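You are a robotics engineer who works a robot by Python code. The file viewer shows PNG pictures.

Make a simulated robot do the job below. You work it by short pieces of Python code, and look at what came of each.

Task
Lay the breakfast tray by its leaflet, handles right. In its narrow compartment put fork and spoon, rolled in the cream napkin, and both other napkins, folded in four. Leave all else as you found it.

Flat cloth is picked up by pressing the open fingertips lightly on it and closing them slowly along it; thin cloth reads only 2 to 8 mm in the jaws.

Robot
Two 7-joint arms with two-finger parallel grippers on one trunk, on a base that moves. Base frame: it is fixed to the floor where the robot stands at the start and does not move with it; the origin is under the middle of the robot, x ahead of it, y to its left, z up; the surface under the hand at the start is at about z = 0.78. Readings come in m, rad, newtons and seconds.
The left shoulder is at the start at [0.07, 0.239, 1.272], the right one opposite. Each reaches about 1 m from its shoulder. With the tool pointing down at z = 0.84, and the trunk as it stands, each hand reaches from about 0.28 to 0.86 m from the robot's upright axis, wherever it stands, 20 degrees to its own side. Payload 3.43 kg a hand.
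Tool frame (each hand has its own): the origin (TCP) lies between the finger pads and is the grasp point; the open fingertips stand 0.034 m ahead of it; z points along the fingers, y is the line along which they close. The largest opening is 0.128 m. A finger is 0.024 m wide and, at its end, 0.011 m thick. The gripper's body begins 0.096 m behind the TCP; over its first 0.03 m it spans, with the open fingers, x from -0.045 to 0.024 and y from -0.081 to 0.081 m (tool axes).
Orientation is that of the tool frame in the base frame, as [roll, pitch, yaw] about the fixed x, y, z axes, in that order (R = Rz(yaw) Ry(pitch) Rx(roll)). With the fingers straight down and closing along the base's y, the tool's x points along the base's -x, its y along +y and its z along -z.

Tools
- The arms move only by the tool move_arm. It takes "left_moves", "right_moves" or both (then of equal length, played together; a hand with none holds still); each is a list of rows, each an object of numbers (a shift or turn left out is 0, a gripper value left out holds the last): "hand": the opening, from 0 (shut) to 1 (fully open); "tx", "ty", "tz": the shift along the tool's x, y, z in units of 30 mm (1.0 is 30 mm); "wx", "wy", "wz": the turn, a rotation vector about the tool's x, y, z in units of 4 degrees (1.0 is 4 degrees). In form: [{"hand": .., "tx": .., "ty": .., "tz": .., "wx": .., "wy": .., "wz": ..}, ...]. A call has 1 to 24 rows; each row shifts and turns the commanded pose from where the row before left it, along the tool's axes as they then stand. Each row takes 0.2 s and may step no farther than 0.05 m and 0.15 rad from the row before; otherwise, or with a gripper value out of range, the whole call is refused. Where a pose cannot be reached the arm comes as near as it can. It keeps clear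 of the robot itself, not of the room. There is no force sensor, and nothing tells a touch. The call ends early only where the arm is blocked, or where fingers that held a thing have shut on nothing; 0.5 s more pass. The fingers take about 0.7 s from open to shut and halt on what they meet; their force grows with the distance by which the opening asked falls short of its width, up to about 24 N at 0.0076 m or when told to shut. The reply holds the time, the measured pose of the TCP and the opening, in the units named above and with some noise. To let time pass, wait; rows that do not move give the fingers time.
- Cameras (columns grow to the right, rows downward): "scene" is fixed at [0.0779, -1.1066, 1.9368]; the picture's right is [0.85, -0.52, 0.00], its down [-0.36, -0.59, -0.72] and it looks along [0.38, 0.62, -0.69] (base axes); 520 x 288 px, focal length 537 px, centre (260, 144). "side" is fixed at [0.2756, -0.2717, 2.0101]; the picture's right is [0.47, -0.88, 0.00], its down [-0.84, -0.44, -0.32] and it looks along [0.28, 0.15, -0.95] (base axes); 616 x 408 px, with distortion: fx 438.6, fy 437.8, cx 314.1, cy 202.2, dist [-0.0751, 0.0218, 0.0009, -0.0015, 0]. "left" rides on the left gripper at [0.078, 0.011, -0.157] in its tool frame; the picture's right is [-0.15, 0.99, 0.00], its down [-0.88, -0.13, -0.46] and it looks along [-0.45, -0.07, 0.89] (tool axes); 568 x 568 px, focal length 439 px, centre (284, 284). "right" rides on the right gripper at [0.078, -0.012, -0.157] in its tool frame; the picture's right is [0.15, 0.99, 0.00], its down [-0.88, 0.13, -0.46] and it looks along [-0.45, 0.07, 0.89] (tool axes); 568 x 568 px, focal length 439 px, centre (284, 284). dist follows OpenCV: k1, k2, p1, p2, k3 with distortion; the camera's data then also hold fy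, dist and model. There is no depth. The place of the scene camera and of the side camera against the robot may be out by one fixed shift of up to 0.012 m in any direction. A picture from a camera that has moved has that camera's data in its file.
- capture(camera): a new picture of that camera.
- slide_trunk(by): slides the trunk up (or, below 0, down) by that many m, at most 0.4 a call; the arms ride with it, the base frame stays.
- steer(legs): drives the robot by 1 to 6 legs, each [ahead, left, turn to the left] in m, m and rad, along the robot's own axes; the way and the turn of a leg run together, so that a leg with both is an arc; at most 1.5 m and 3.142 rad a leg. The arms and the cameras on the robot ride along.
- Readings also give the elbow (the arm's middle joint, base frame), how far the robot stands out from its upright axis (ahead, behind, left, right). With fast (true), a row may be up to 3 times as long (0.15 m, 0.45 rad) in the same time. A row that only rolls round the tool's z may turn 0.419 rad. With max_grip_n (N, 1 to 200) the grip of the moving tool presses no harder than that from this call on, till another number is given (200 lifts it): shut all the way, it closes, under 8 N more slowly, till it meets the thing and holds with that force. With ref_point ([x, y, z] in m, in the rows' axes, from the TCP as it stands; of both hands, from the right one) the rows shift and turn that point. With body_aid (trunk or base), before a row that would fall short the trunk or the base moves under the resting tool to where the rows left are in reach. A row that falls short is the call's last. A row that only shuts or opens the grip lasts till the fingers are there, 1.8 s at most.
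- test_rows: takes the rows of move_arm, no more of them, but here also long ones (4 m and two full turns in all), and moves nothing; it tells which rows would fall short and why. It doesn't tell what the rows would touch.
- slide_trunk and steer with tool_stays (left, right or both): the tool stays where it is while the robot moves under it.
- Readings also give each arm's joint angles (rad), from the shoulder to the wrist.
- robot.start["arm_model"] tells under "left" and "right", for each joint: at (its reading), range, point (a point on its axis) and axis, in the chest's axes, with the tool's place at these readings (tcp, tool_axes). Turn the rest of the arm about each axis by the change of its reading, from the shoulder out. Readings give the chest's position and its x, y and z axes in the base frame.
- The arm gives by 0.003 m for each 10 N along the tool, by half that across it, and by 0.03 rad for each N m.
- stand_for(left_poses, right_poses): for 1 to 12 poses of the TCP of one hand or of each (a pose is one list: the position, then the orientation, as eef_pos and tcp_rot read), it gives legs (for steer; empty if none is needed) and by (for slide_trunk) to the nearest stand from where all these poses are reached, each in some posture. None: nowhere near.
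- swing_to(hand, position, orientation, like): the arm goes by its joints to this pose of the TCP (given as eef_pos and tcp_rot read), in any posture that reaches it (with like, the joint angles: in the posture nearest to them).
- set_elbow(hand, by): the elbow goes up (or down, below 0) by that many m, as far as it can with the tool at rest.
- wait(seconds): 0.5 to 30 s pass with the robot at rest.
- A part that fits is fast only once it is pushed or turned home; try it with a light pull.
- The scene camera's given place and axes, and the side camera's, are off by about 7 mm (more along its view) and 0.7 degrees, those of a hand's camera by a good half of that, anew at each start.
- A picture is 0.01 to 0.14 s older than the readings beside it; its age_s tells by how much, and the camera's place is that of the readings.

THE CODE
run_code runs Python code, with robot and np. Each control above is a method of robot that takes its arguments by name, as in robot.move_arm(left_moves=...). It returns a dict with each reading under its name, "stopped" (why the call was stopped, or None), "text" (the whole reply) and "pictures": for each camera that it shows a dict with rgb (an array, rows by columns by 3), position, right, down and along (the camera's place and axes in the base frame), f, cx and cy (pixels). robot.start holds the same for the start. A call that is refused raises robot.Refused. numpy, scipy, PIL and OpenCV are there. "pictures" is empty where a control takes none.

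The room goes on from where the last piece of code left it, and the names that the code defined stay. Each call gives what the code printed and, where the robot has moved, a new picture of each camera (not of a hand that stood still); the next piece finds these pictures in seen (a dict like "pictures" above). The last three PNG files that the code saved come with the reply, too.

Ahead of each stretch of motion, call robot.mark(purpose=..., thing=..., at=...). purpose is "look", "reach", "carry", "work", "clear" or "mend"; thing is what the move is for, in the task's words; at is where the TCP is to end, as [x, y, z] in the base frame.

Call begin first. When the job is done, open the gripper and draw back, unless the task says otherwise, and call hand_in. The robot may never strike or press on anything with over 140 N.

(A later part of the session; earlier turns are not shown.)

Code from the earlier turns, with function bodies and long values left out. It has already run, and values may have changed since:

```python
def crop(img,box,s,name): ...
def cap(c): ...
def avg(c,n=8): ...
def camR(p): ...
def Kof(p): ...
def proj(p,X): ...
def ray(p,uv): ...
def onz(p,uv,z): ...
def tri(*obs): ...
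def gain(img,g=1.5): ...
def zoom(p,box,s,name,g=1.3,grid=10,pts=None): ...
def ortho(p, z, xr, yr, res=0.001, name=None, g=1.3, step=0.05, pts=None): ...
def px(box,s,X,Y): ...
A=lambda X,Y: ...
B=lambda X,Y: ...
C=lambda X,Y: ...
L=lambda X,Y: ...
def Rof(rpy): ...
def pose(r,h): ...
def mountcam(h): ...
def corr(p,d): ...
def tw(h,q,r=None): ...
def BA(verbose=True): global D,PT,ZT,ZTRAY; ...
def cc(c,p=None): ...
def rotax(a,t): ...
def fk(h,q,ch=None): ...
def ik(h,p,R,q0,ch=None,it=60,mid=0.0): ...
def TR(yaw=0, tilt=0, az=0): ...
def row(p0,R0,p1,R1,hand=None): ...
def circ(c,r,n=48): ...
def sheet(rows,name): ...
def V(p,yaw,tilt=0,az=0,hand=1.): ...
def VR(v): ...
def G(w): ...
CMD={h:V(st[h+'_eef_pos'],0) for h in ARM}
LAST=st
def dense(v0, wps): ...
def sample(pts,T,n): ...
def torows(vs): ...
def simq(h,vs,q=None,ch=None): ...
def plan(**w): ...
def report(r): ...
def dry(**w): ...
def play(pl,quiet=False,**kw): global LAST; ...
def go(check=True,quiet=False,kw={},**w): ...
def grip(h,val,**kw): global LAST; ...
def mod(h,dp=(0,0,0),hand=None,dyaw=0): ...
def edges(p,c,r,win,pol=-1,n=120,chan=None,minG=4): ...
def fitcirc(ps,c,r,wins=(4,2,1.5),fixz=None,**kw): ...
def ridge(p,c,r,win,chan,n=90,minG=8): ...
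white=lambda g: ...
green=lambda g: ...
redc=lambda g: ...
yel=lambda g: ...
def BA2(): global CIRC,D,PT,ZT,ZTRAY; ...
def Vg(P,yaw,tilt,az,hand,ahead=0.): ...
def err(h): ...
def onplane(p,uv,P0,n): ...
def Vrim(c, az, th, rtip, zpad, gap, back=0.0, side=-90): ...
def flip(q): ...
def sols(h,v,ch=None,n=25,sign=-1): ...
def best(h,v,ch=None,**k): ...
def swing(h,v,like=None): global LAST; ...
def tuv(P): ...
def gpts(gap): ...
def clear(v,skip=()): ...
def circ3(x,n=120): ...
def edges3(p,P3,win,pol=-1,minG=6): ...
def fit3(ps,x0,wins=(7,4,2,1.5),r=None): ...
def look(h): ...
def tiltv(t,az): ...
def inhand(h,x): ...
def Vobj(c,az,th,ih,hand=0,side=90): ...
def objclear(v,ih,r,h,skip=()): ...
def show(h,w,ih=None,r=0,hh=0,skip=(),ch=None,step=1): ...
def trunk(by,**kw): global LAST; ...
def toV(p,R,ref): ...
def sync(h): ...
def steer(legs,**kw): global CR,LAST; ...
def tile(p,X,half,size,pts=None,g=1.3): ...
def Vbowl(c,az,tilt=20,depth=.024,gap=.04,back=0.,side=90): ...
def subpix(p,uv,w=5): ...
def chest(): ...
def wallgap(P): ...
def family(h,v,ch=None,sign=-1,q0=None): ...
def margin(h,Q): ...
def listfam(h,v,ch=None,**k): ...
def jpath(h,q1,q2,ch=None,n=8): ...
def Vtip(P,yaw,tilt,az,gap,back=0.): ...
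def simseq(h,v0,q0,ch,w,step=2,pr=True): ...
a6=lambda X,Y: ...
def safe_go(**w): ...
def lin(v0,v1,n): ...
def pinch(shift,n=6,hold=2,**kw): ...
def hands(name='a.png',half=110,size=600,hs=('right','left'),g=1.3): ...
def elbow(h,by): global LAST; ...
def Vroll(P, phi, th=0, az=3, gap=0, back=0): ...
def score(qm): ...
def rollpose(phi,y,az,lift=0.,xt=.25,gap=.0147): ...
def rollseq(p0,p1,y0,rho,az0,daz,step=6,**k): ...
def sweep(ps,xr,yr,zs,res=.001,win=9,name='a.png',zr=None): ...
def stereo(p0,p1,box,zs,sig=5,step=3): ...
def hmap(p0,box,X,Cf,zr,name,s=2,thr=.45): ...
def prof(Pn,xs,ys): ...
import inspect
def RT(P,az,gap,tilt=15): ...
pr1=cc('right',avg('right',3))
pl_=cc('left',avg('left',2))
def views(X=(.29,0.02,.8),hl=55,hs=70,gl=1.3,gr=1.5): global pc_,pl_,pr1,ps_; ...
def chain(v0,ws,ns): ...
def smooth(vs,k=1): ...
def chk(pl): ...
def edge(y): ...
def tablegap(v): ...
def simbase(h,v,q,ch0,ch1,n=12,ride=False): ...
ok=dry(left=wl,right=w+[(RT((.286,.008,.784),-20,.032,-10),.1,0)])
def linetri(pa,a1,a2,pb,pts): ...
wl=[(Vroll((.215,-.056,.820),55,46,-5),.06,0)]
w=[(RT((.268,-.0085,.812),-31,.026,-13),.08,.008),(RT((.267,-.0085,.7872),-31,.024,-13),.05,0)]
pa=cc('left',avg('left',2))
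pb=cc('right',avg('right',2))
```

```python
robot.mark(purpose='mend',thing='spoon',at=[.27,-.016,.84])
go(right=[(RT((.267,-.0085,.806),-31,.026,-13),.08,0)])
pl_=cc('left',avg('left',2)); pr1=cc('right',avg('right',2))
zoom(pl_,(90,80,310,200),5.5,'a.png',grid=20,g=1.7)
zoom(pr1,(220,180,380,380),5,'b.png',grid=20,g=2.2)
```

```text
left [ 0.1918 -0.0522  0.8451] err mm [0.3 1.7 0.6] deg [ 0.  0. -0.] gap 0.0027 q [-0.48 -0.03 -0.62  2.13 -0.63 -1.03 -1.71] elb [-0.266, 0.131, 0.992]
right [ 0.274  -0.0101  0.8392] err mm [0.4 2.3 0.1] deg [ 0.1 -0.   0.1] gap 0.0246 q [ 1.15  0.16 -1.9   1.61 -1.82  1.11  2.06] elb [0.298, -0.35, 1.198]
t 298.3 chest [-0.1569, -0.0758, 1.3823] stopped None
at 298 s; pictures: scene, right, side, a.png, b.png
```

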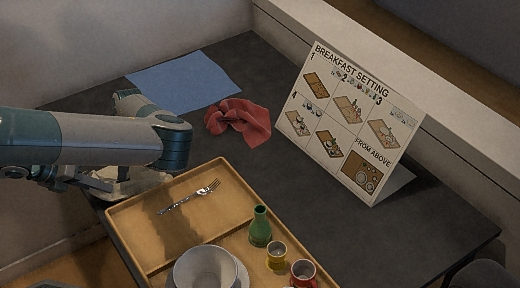

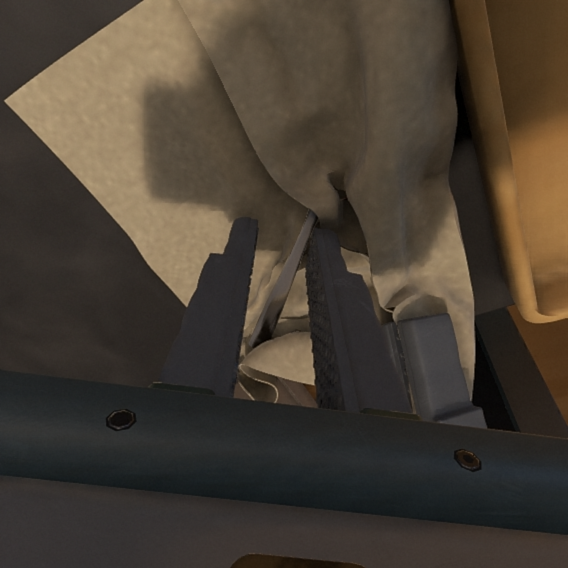

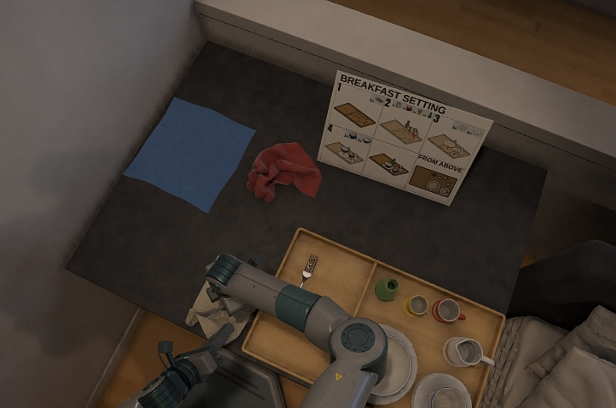

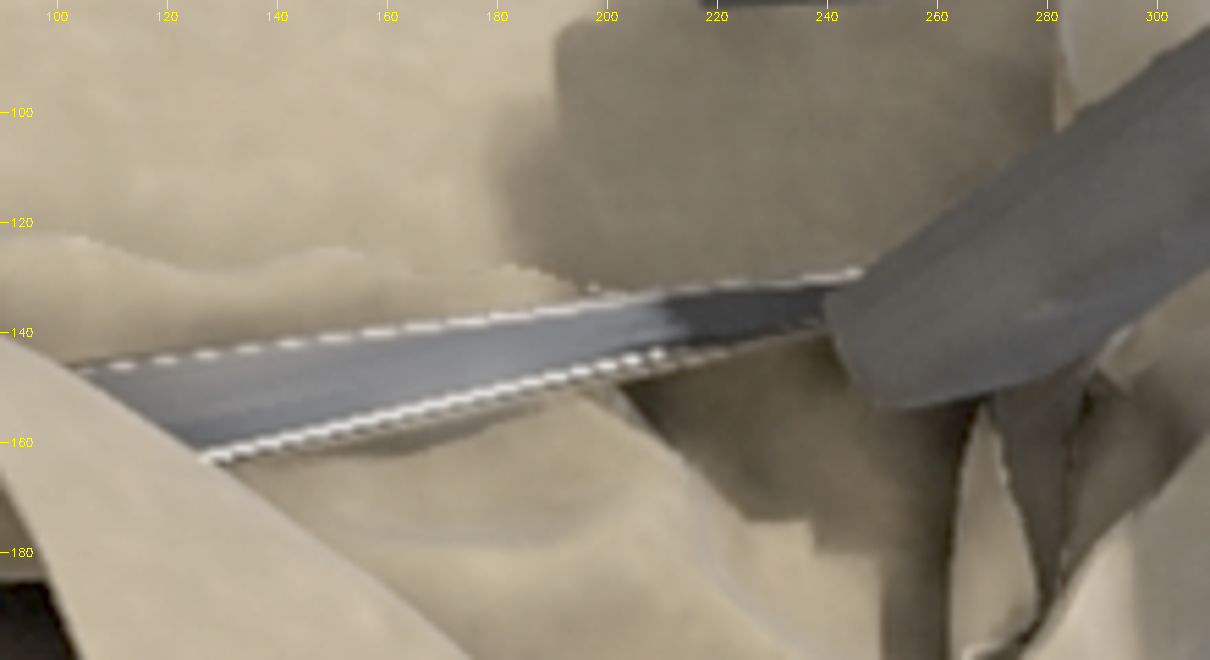

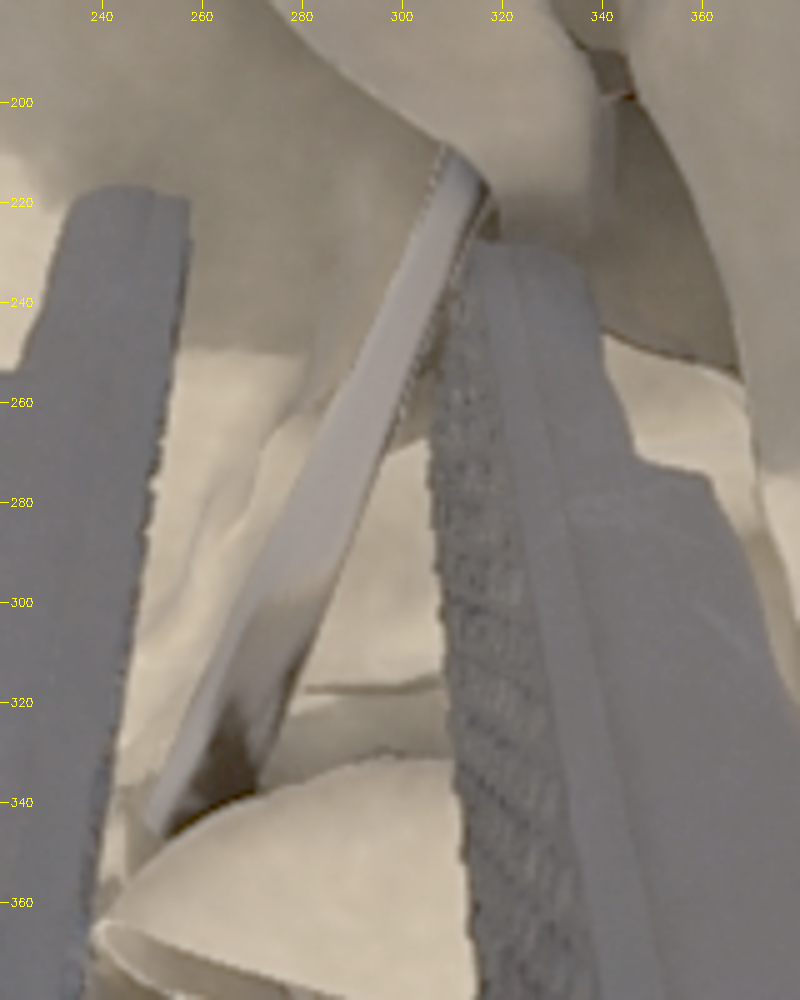

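```python
Ls=linetri(pr1,(310,220),(262,335),pl_,[(240,135),(210,138.5),(170,146),(125,154)]); print(Ls.round(4))
d=Ls[0]-Ls[-1]; print(np.degrees(np.arctan2(d[1],d[0])))
P,R=pose(LAST,'right'); print('tip',P+R[:,2]*.034)
```

```text
[[ 0.2634 -0.0155  0.792 ]
 [ 0.2503 -0.0048  0.7909]
 [ 0.2343  0.0074  0.787 ]
 [ 0.2174  0.0205  0.7834]]
-38.02942886152377
tip [ 0.26746078 -0.00612599  0.80607228]
at 298 s; pictures: none, as the robot has not moved
```

```python
w=[(RT((.2565,-.0120,.802),-38,.028,-13),.05,.003),(RT((.2565,-.0120,.7868),-38,.028,-13),.04,0)]
go(right=w)
e=err('right'); print(e)
if LAST['right_eef_pos'][2]-CMD['right'][2]<.002:
    grip('right',0,max_grip_n=15)
pl_=cc('left',avg('left',2)); pr1=cc('right',avg('right',2))
sheet([[gain(pl_['rgb'],1.5),gain(pr1['rgb'],1.8)]],'b.png')
```

```text
left [ 0.1921 -0.0521  0.8447] err mm [0.6 1.8 0.2] deg [ 0.  0. -0.] gap 0.0027 q [-0.48 -0.03 -0.62  2.13 -0.63 -1.03 -1.71] elb [-0.265, 0.131, 0.992]
right [ 0.2633 -0.0141  0.82  ] err mm [0.8 2.6 0.1] deg [0.1 0.1 0.3] gap 0.0275 q [ 1.1   0.18 -1.9   1.62 -1.89  1.08  2.19] elb [0.289, -0.359, 1.182]
t 299.6 chest [-0.1566, -0.0758, 1.3825] stopped None
[7.73029105e-04 2.60878573e-03 7.14177973e-05]
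gap 0.0061 None
at 301 s; pictures: scene, right, side, b.png
```

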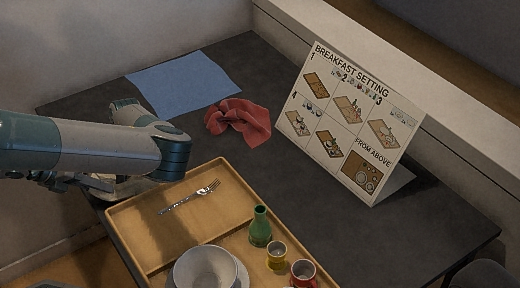

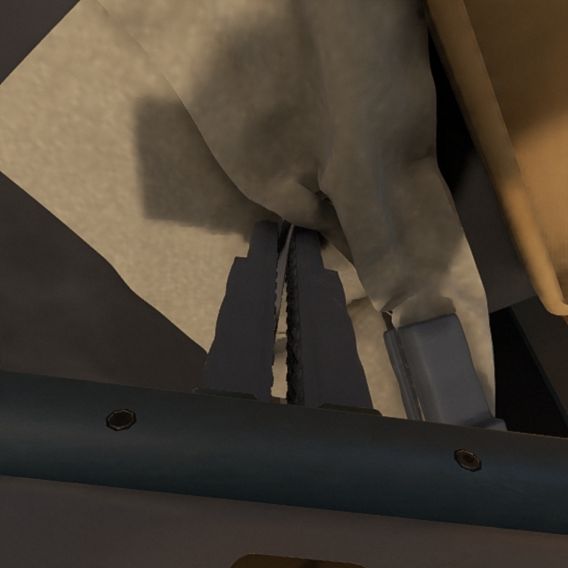

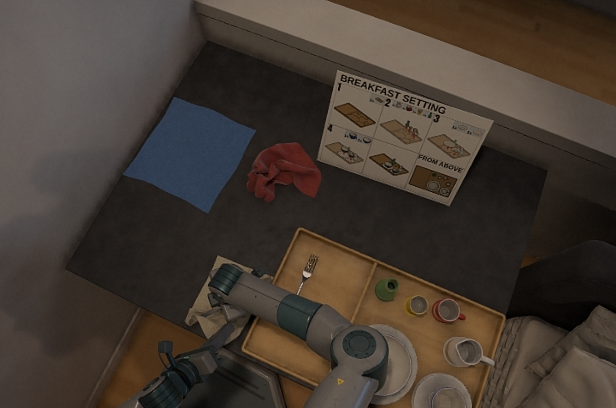

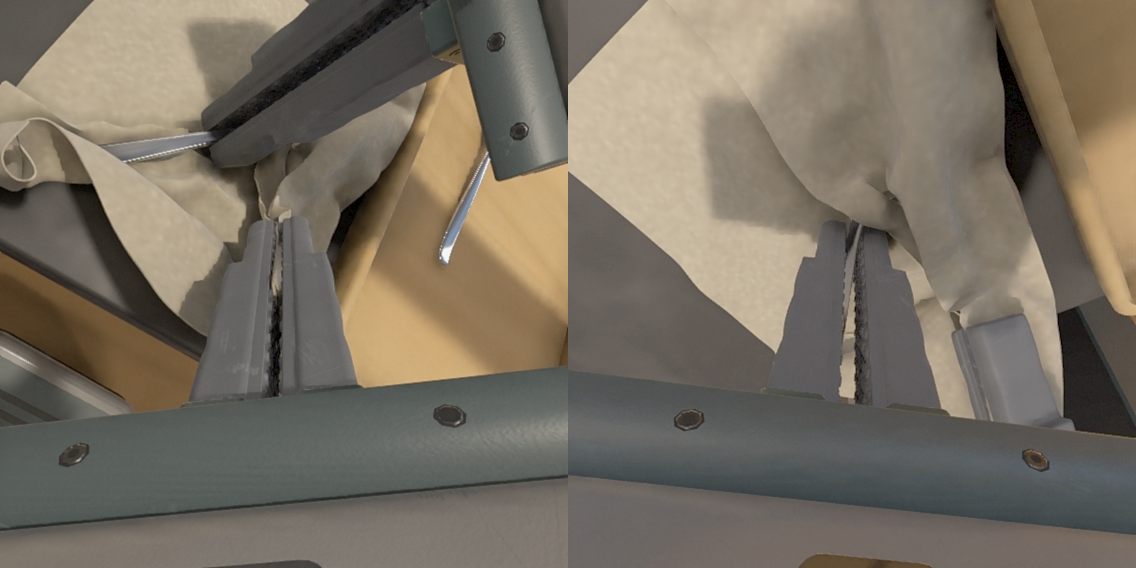

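```python
w=[(RT((.270,.012,.795),-22,0,-13),.06,.01),(RT((.278,.055,.80),5,0,-12),.08,.012),(RT((.35,.062,.825),5,0,-4),.08,.02),(RT((.43,.06,.86),3,0,5),.09,0)]
go(right=w)
views((.30,.03,.8))
```

```text
left [ 0.192  -0.0518  0.8446] err mm [0.5 2.1 0.1] deg [-0.1  0.1 -0. ] gap 0.0027 q [-0.48 -0.03 -0.62  2.13 -0.63 -1.03 -1.71] elb [-0.266, 0.131, 0.991]
right [0.4274 0.0628 0.8939] err mm [0.4 3.  0. ] deg [-0.1  0.1 -0.1] gap 0.0021 q [ 1.31 -0.1  -1.92  1.21 -1.81  1.17  1.38] elb [0.316, -0.238, 1.261]
t 305.4 chest [-0.1562, -0.0751, 1.3821] stopped None
at 305 s; pictures: scene, right, side, a.png
```

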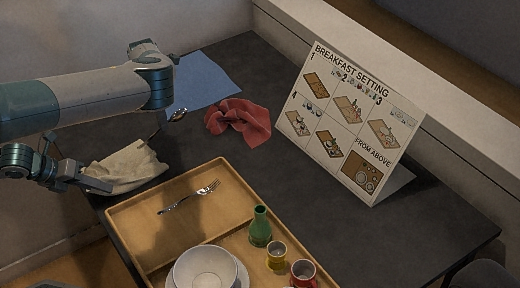

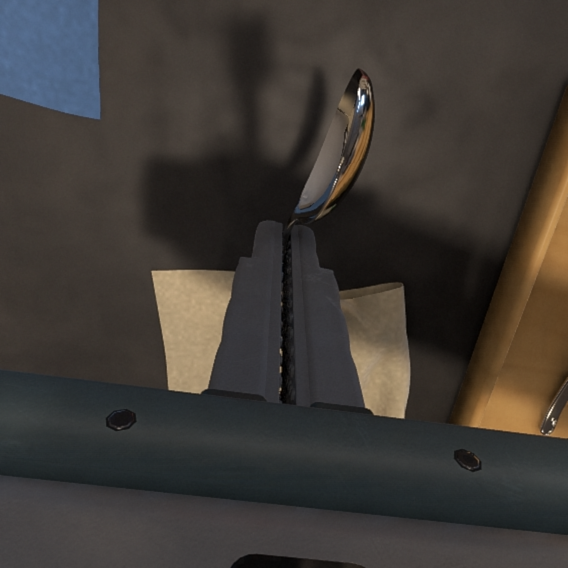

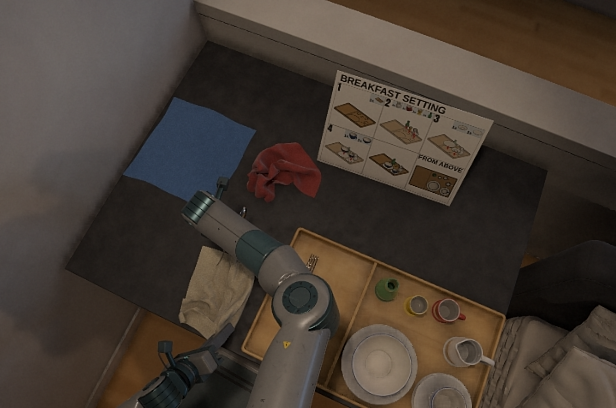

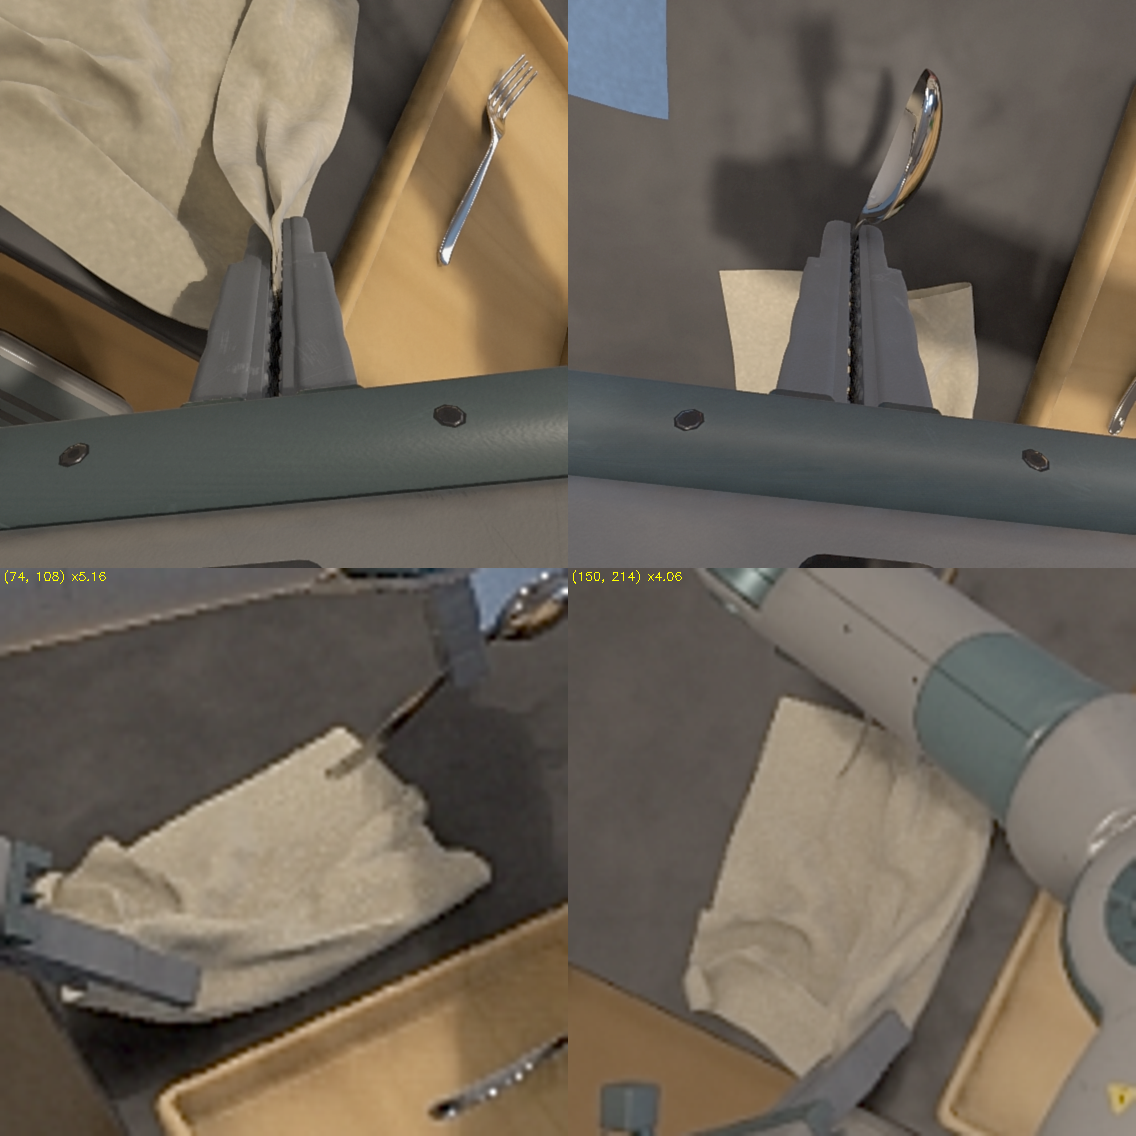

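```python
robot.mark(purpose='mend',thing='spoon',at=[.385,-.235,.833])
def VT(P,yaw,tx,ty,gap): return Vtip(P,yaw,np.hypot(tx,ty),np.degrees(np.arctan2(ty,tx)),gap)
s1=VT((.42,-.12,.89),183,-3,12,0); s2=VT((.385,-.225,.84),183,-6,22,0); s3=VT((.385,-.225,.8015),183,-6,22,0)
print(clear(s3),clear(VT((.385,-.225,.8015),183,-6,22,.03)))
go(right=[(s1,.2,.04),(s2,.15,.015),(s3,.05,0)])
pb=cc('right',avg('right',2)); pc_=cc('scene',avg('scene',3))
sheet([[gain(pb['rgb'],1.4),tile(pc_,(.38,-.22,.79),50,568)]],'a.png')
```

```text
('bowl', 57.1, 'zf', 0.7984, 'zb', 0.8951) ('bowl', 57.1, 'zf', 0.7928, 'zb', 0.8951)
left [ 0.192  -0.053   0.8446] err mm [0.5 0.9 0.1] deg [ 0.  0. -0.] gap 0.0027 q [-0.48 -0.03 -0.62  2.13 -0.63 -1.03 -1.71] elb [-0.265, 0.131, 0.991]
right [ 0.389  -0.2364  0.8329] err mm [0.5 1.3 0.1] deg [-0.   0.2 -0. ] gap 0.0021 q [ 1.14  0.66 -1.82  1.54 -1.54  0.82  0.73] elb [0.234, -0.553, 1.226]
t 309.0 chest [-0.1566, -0.0772, 1.3822] stopped None
at 309 s; pictures: scene, right, side, a.png
```

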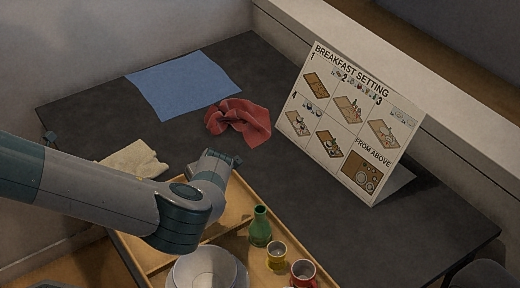

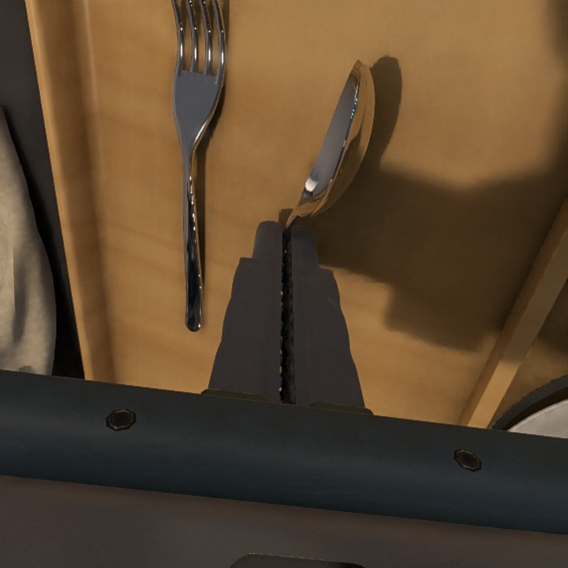

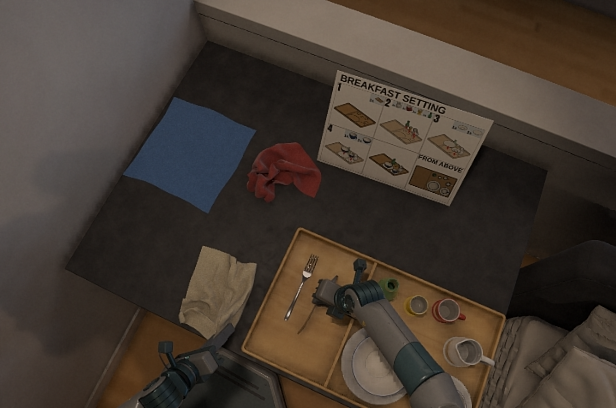

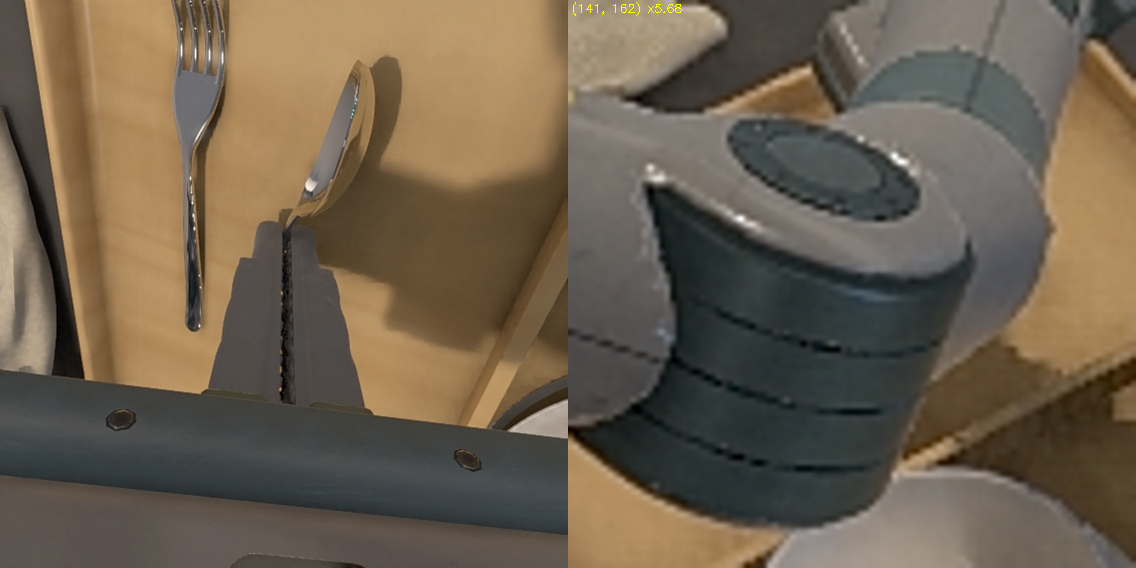

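```python
robot.mark(purpose='clear',thing='spoon and cream napkin',at=[.36,-.2,.95])
s4=VT((.385,-.225,.8025),183,-6,22,.022); s5=VT((.383,-.235,.86),190,-2,24,.03); s6=VT((.36,-.16,.94),235,5,25,.03)
l1=Vroll((.215,-.056,.820),55,46,-5,gap=.028); l2=Vroll((.20,-.045,.875),58,48,-5,gap=.035); l3=Vroll((.24,.07,.93),75,52,-8,gap=.035)
simseq('left',CMD['left'],LAST['left_joint angles'],chest(),[(l1,.05,0),(l2,.1,.02),(l3,.15,0)],step=4)
safe_go(left=[(l1,.05,0),(l2,.1,.02),(l3,.15,0)],right=[(s4,.03,0),(s5,.1,.02),(s6,.15,0)],kw=dict(max_grip_n=200))
views((.30,.0,.8),hl=70,hs=90)
```

```text
[ 0.19 -0.05  0.84] [-0.48 -0.04 -0.62  2.12 -0.63 -1.03 -1.71] 0.0 elb [-0.26  0.13  0.99] wall 0.33
[ 0.19 -0.05  0.87] [-0.49 -0.04 -0.62  2.2  -0.61 -1.1  -1.74] 0.0 elb [-0.27  0.13  0.99] wall 0.33
[0.2  0.02 0.93] [-0.43 -0.03 -0.46  2.46 -0.36 -1.38 -1.8 ] 0.0 elb [-0.24  0.14  0.98] wall 0.32
[0.22 0.07 0.96] [-0.32  0.06 -0.35  2.49 -0.17 -1.51 -1.69] 0.017 elb [-0.2   0.18  0.97] wall 0.28
ik 0.0166 wall 0.282
Traceback (most recent call last):
  File "code149", line 6, in <module>
    safe_go(left=[(l1,.05,0),(l2,.1,.02),(l3,.15,0)],right=[(s4,.03,0),(s5,.1,.02),(s6,.15,0)],kw=dict(max_grip_n=200))
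    ~~~~~~~^^^^^^^^^^^^^^^^^^^^^^^^^^^^^^^^^^^^^^^^^^^^^^^^^^^^^^^^^^^^^^^^^^^^^^^^^^^^^^^^^^^^^^^^^^^^^^^^^^^^^^^^^^^^
  File "code71", line 4, in safe_go
    _,q,em,wg=simseq('left',CMD['left'],LAST['left_joint angles'],chest(),w['left'],pr=False); print('ik',round(em,4),'wall',round(wg,3)); assert em<.003 and wg>.094
                                                                                                                                                  ^^^^^^^^^^^^^^^^^^^
AssertionError
at 309 s; pictures: none, as the robot has not moved
```

```python
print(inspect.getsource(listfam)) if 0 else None
def fam(h,v,ch,q0=None,sign=-1,k=8):
    F=family(h,v,ch,sign=sign,q0=q0)
    if not len(F): print('none'); return
    EL=np.array([fk(h,q,ch)[2][3] for q in F]); o=np.argsort(EL[:,1]); 
    for i in o[np.linspace(0,len(o)-1,k).astype(int)]: print('  ',F[i].round(2),EL[i].round(2),wallgap(EL[i]).round(2))
for ch in ([-.156,-.076,1.382],[-.13,0.0,1.382],[-.13,0.0,1.45],[-.18,0.02,1.42]):
    for P in [(.19,.18,.78),(.46,.18,.78),(.33,.18,1.08)]:
        print(ch,P); fam('left',Vtip(P,-90,0,0,.03),np.array(ch),k=4)
```

```text
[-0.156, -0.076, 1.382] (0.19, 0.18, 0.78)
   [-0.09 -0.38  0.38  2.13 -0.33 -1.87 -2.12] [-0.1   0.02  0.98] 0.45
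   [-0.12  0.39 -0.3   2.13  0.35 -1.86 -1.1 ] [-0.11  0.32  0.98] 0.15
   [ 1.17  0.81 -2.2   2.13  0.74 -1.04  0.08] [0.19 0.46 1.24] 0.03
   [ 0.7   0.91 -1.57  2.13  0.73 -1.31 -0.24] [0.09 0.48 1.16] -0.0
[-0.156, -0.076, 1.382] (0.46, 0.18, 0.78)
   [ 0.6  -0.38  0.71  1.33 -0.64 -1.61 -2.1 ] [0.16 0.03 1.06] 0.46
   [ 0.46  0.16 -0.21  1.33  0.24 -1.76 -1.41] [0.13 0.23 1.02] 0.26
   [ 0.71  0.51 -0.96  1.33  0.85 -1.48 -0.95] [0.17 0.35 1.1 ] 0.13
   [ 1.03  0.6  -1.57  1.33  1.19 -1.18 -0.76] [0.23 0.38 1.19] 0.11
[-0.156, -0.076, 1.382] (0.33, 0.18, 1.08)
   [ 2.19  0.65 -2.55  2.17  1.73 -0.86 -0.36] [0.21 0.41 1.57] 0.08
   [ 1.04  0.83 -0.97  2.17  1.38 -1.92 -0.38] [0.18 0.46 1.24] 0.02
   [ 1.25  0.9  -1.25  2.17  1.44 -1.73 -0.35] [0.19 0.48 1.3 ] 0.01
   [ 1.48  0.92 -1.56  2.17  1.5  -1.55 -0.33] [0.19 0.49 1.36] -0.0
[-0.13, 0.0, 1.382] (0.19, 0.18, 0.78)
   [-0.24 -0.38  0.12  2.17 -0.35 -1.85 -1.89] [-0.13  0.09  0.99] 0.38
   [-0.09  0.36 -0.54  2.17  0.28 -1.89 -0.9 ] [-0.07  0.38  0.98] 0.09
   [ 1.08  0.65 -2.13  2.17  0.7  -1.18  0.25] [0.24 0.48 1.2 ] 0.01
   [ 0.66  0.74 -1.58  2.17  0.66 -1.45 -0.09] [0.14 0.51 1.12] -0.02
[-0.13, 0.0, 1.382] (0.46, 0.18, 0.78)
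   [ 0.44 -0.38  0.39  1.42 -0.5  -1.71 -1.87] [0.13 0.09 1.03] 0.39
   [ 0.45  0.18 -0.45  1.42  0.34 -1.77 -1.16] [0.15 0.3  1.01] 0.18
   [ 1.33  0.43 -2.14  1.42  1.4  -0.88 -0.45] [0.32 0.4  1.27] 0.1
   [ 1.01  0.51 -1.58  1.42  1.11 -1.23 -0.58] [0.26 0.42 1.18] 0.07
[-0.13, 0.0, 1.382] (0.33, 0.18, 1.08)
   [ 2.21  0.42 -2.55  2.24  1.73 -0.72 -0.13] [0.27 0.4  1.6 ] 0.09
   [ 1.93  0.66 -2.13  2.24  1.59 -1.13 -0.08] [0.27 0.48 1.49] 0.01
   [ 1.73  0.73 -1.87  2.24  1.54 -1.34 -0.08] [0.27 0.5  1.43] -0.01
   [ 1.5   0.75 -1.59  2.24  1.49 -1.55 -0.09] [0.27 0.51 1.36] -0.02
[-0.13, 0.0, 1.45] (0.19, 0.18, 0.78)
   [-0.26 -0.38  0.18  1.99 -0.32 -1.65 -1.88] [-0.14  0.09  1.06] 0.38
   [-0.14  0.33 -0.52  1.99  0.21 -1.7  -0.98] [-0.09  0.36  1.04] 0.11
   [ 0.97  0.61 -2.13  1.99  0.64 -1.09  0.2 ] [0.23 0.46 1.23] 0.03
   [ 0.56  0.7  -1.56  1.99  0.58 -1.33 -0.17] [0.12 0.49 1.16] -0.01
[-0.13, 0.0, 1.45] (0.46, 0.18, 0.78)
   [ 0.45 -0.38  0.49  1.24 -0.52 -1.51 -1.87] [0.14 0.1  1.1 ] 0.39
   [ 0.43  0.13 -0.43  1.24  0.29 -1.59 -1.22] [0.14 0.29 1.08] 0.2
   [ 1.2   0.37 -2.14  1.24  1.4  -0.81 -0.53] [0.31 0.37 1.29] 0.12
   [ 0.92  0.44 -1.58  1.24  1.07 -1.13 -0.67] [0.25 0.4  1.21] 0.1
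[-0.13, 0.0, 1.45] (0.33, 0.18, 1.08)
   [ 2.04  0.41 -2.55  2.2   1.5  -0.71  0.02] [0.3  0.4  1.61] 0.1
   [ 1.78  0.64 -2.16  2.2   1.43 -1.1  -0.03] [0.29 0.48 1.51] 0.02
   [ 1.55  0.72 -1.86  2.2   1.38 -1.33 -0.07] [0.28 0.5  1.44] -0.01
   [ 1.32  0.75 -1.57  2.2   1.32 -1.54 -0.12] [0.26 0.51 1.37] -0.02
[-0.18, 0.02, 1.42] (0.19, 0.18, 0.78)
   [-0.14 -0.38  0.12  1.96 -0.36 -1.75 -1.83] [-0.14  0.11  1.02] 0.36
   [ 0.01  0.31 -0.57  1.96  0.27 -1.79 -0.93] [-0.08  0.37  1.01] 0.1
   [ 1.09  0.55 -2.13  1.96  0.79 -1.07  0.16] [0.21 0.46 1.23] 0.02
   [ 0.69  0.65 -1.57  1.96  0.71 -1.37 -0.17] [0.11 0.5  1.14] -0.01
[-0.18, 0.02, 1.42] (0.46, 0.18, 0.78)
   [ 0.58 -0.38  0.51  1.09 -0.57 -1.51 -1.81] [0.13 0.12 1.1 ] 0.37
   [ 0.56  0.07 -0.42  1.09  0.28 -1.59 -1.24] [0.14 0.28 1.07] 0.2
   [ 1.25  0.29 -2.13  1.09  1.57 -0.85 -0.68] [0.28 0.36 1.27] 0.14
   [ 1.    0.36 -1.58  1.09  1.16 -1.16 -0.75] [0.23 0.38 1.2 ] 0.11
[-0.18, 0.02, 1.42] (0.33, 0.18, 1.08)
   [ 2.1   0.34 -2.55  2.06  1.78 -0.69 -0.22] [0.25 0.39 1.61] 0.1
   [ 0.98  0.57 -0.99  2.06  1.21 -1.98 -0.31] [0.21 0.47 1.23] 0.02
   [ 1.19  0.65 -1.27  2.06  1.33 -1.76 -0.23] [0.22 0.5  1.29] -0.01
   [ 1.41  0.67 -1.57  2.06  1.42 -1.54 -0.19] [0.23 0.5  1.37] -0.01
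at 309 s; pictures: none, as the robot has not moved
```

```python
l2=Vroll((.208,-.047,.862),58,48,-5,gap=.035); l3=Vtip((.31,.17,.90),-90,20,0,.035)
wl=[(l1,.05,0),(l2,.1,.02),(l3,.17,0)]
simseq('left',CMD['left'],LAST['left_joint angles'],chest(),wl,step=4)
safe_go(left=wl,right=[(s4,.03,0),(s5,.1,.02),(s6,.15,0)],kw=dict(max_grip_n=200))
views((.30,.0,.8),hl=70,hs=90)
```

```text
[ 0.19 -0.05  0.84] [-0.48 -0.04 -0.62  2.12 -0.63 -1.03 -1.71] 0.0 elb [-0.26  0.13  0.99] wall 0.33
[ 0.19 -0.05  0.87] [-0.48 -0.05 -0.62  2.2  -0.6  -1.11 -1.74] 0.0 elb [-0.27  0.12  0.99] wall 0.33
[0.24 0.05 0.91] [-0.31 -0.09 -0.31  2.37 -0.25 -1.54 -1.77] 0.0 elb [-0.19  0.12  0.97] wall 0.35
[0.3  0.17 0.93] [ 0.01 -0.09  0.08  2.29 -0.06 -1.95 -1.7 ] 0.0 elb [-0.05  0.13  0.96] wall 0.34
ik 0.0001 wall 0.328
left [0.2995 0.1711 0.932 ] err mm [1.1 1.1 0.1] deg [-0.2 -0.1 -0.2] gap 0.0344 q [ 0.01 -0.08  0.08  2.3  -0.04 -1.95 -1.7 ] elb [-0.055, 0.134, 0.956]
right [ 0.358  -0.1714  0.971 ] err mm [0.9 3.  0.3] deg [-0.  -0.  -0.2] gap 0.03 q [ 1.34  0.73 -1.85  2.02 -1.93  0.83  0.42] elb [0.242, -0.576, 1.297]
t 313.1 chest [-0.1553, -0.0765, 1.3825] stopped None
at 313 s; pictures: scene, right, left, side, a.png
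```

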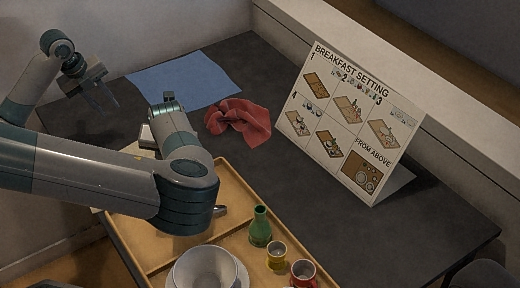

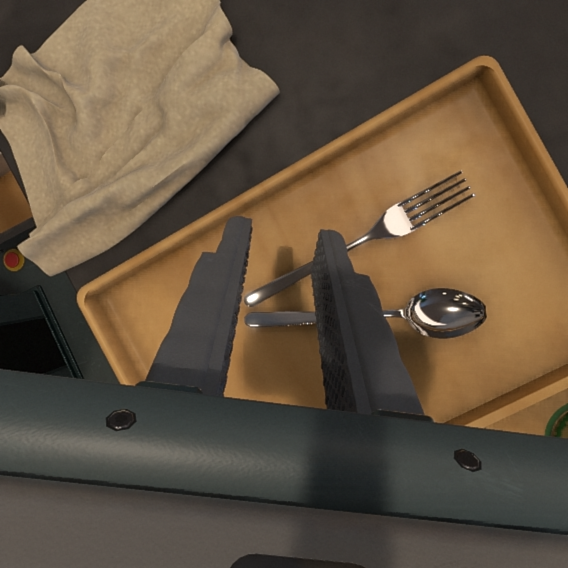

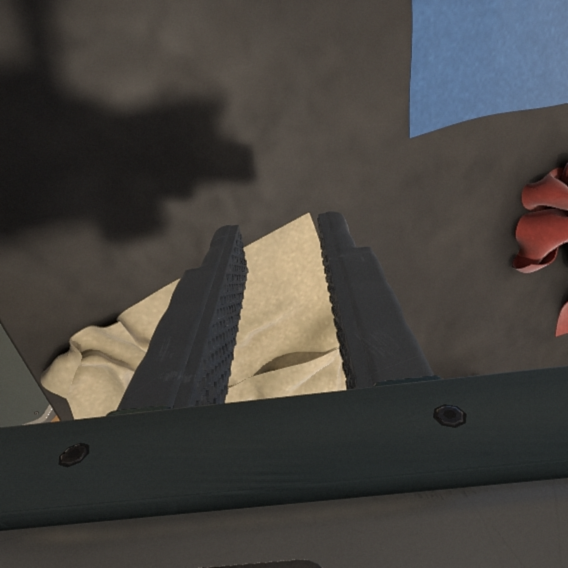

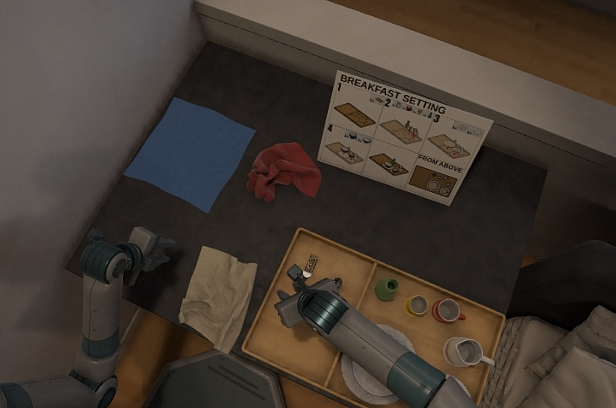

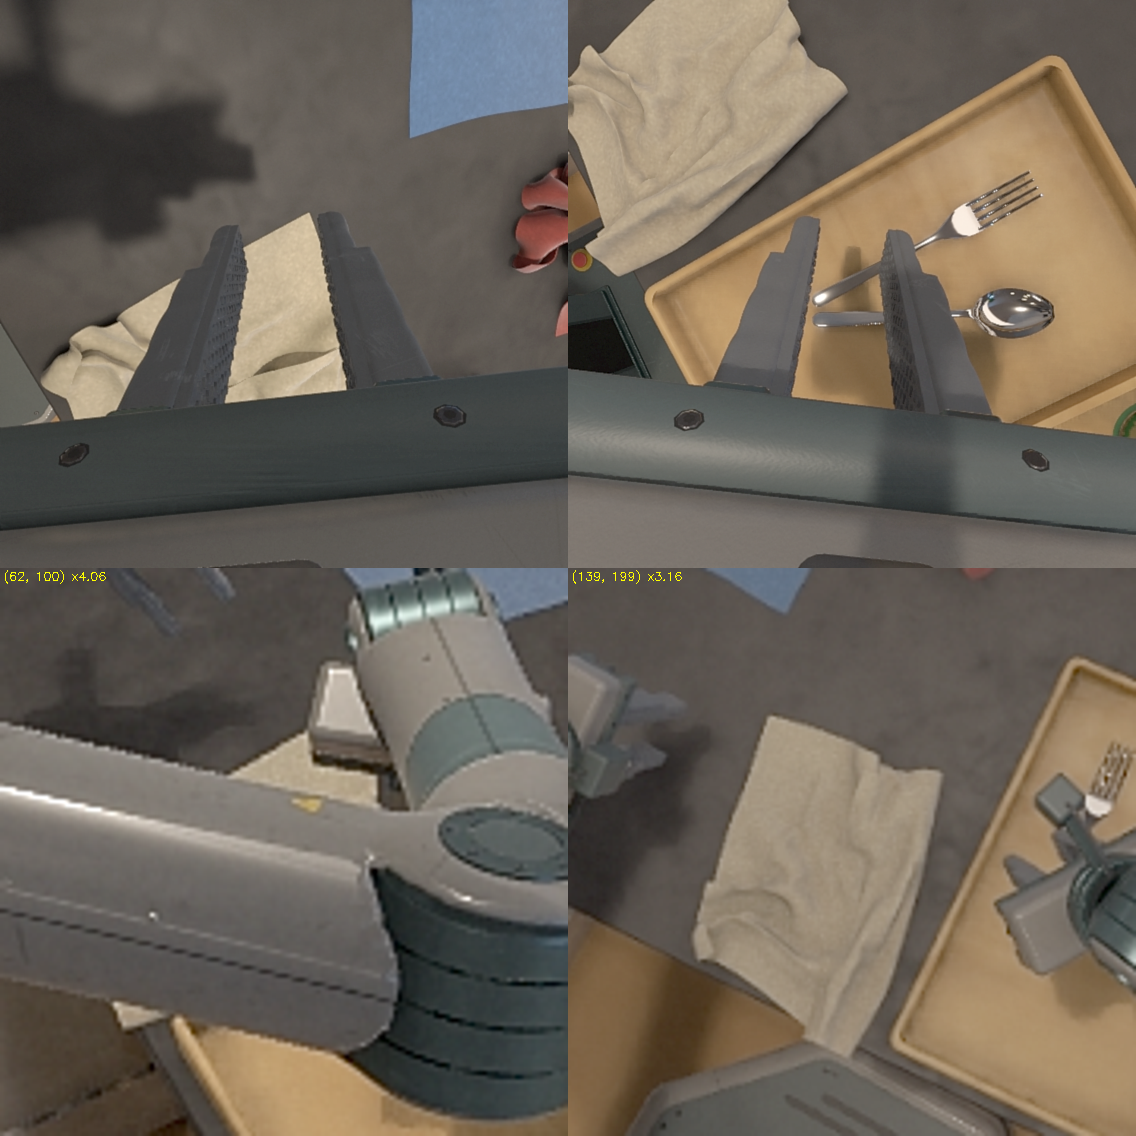

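```python
ps_=cc('side',avg('side',8))
a=ortho(ps_,0.782,(0.10,0.46),(-0.12,0.2),0.0004,'a.png',g=1.8)
zoom(pr1,(0,0,300,290),3.6,'b.png',grid=20,g=1.4)
zoom(pl_,(20,190,380,430),3.4,'c.png',grid=20,g=1.4)
```

```text
at 313 s; pictures: a.png, b.png, c.png
```

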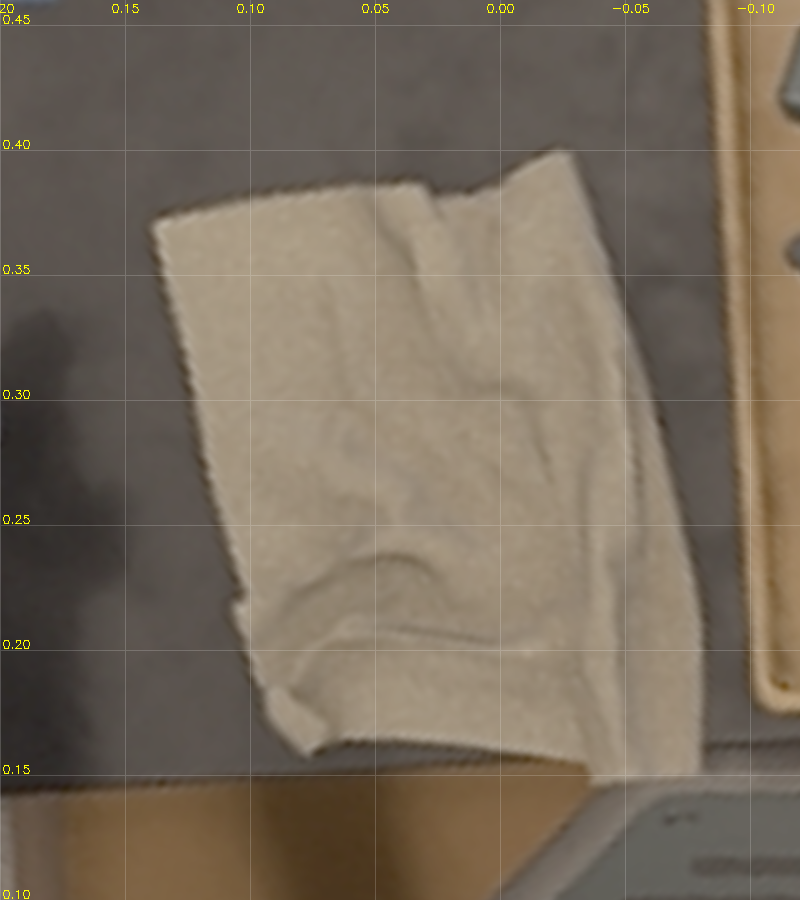

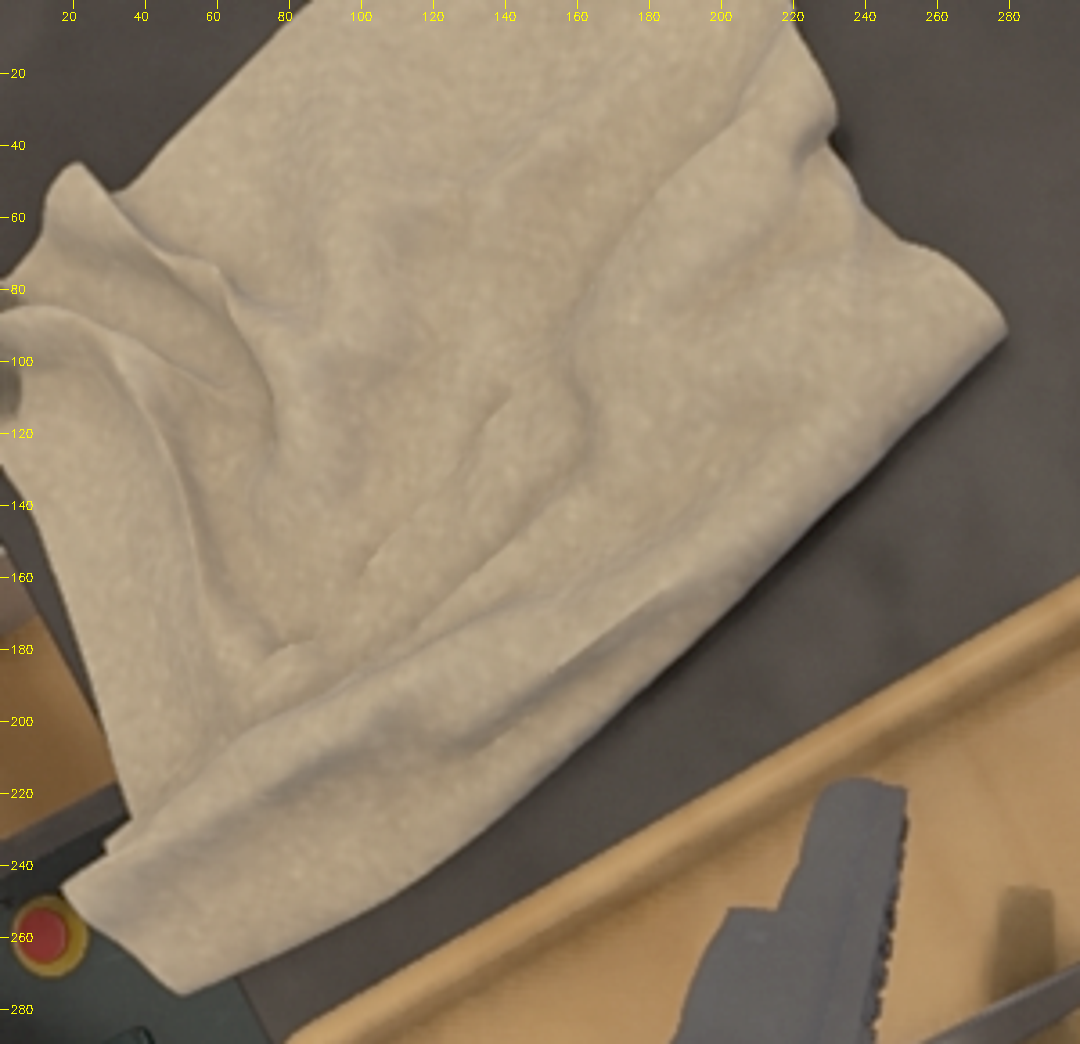

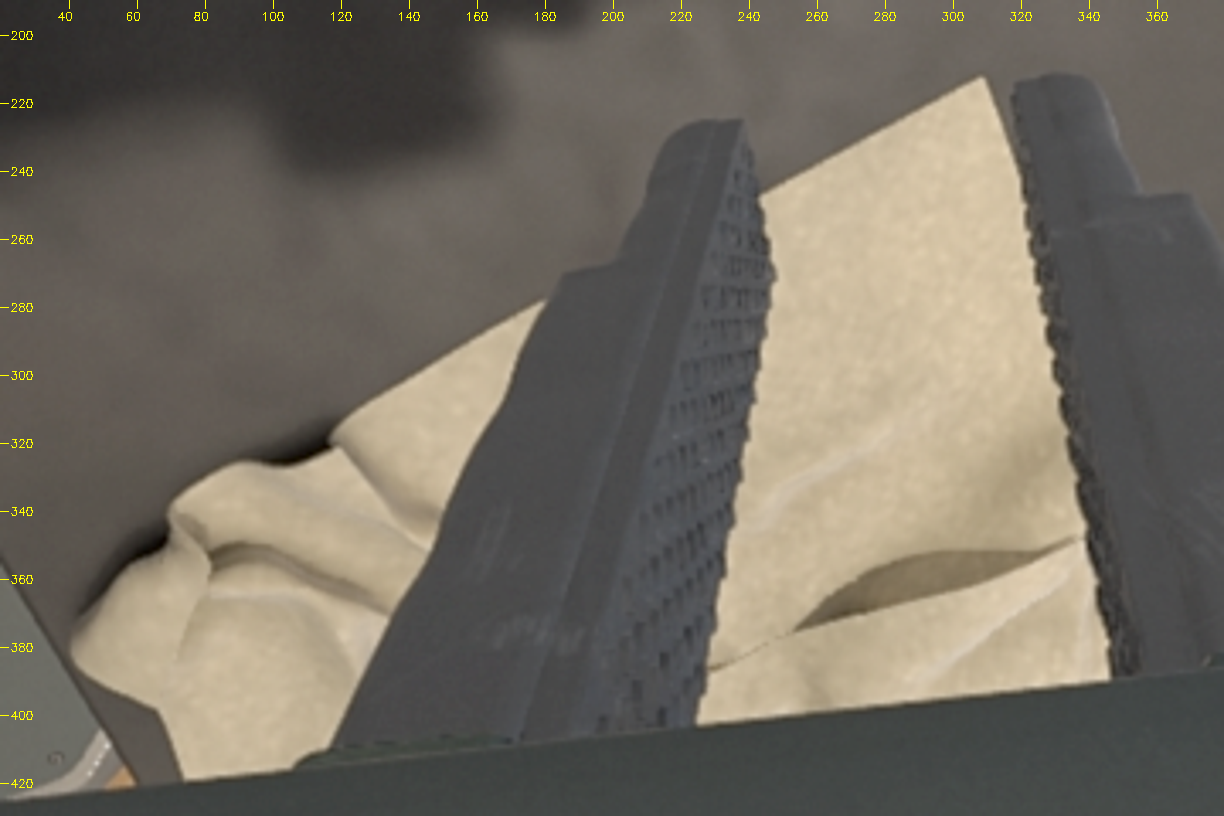

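```python
robot.mark(purpose='mend',thing='cream napkin',at=[.365,.033,.82])
fam('left',CMD['left'],chest(),q0=np.array(LAST['left_joint angles']),k=14)
```

```text
[ 0.07 -0.38  0.32  2.29 -0.27 -1.88 -2.09] [-0.03  0.02  0.98] 0.46
   [ 0.03 -0.23  0.19  2.29 -0.16 -1.92 -1.89] [-0.05  0.07  0.97] 0.4
   [ 0.    0.02 -0.    2.29  0.02 -1.95 -1.56] [-0.06  0.17  0.95] 0.3
   [ 0.02  0.22 -0.16  2.29  0.17 -1.92 -1.29] [-0.05  0.26  0.97] 0.22
   [ 0.07  0.42 -0.33  2.29  0.3  -1.86 -1.03] [-0.03  0.33  0.99] 0.14
   [ 0.17  0.61 -0.53  2.29  0.41 -1.78 -0.8 ] [-0.    0.4   1.03] 0.08
   [ 0.24  0.69 -0.64  2.29  0.46 -1.73 -0.69] [0.01 0.42 1.06] 0.05
   [ 1.56  0.74 -2.4   2.29  0.54 -1.08  0.37] [0.24 0.44 1.36] 0.05
   [ 1.47  0.8  -2.27  2.29  0.57 -1.14  0.28] [0.22 0.46 1.33] 0.03
   [ 1.38  0.85 -2.14  2.29  0.58 -1.19  0.18] [0.2  0.47 1.31] 0.02
   [ 1.28  0.89 -2.01  2.29  0.59 -1.24  0.1 ] [0.18 0.48 1.28] 0.01
   [ 1.17  0.91 -1.87  2.29  0.6  -1.29  0.03] [0.17 0.49 1.26] -0.0
   [ 1.06  0.93 -1.73  2.29  0.6  -1.34 -0.05] [0.15 0.49 1.24] -0.01
   [ 0.94  0.94 -1.59  2.29  0.59 -1.38 -0.12] [0.13 0.49 1.22] -0.01
at 313 s; pictures: none, as the robot has not moved
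```

```python
w=[(Vtip((.368,-.02,.88),200,8,60,.03),.2,.03),(Vtip((.366,.028,.825),190,4,10,.03),.12,0)]
wl=[(Vtip((.33,.215,.87),-85,15,-30,.026),.1,0)]
safe_go(left=wl,right=w)
views((.36,.05,.8))
zoom(pr1,(140,120,420,330),4,'b.png',grid=20,g=1.7)
```

```text
ik 0.0001 wall 0.276
left [0.3235 0.221  0.9025] err mm [ 1.1  1.6 -0.3] deg [-0.  -0.1 -0.4] gap 0.0275 q [ 0.12 -0.03  0.28  2.1   0.15 -2.01 -1.7 ] elb [-0.011, 0.162, 0.961]
right [0.3647 0.0302 0.8583] err mm [ 1.   2.6 -0.6] deg [-0.1 -0.   0.1] gap 0.03 q [ 1.16  0.02 -1.83  1.44 -2.03  1.26  1.38] elb [0.302, -0.29, 1.205]
t 316.2 chest [-0.1549, -0.0746, 1.3824] stopped None
at 316 s; pictures: scene, right, left, side, a.png, b.png
```

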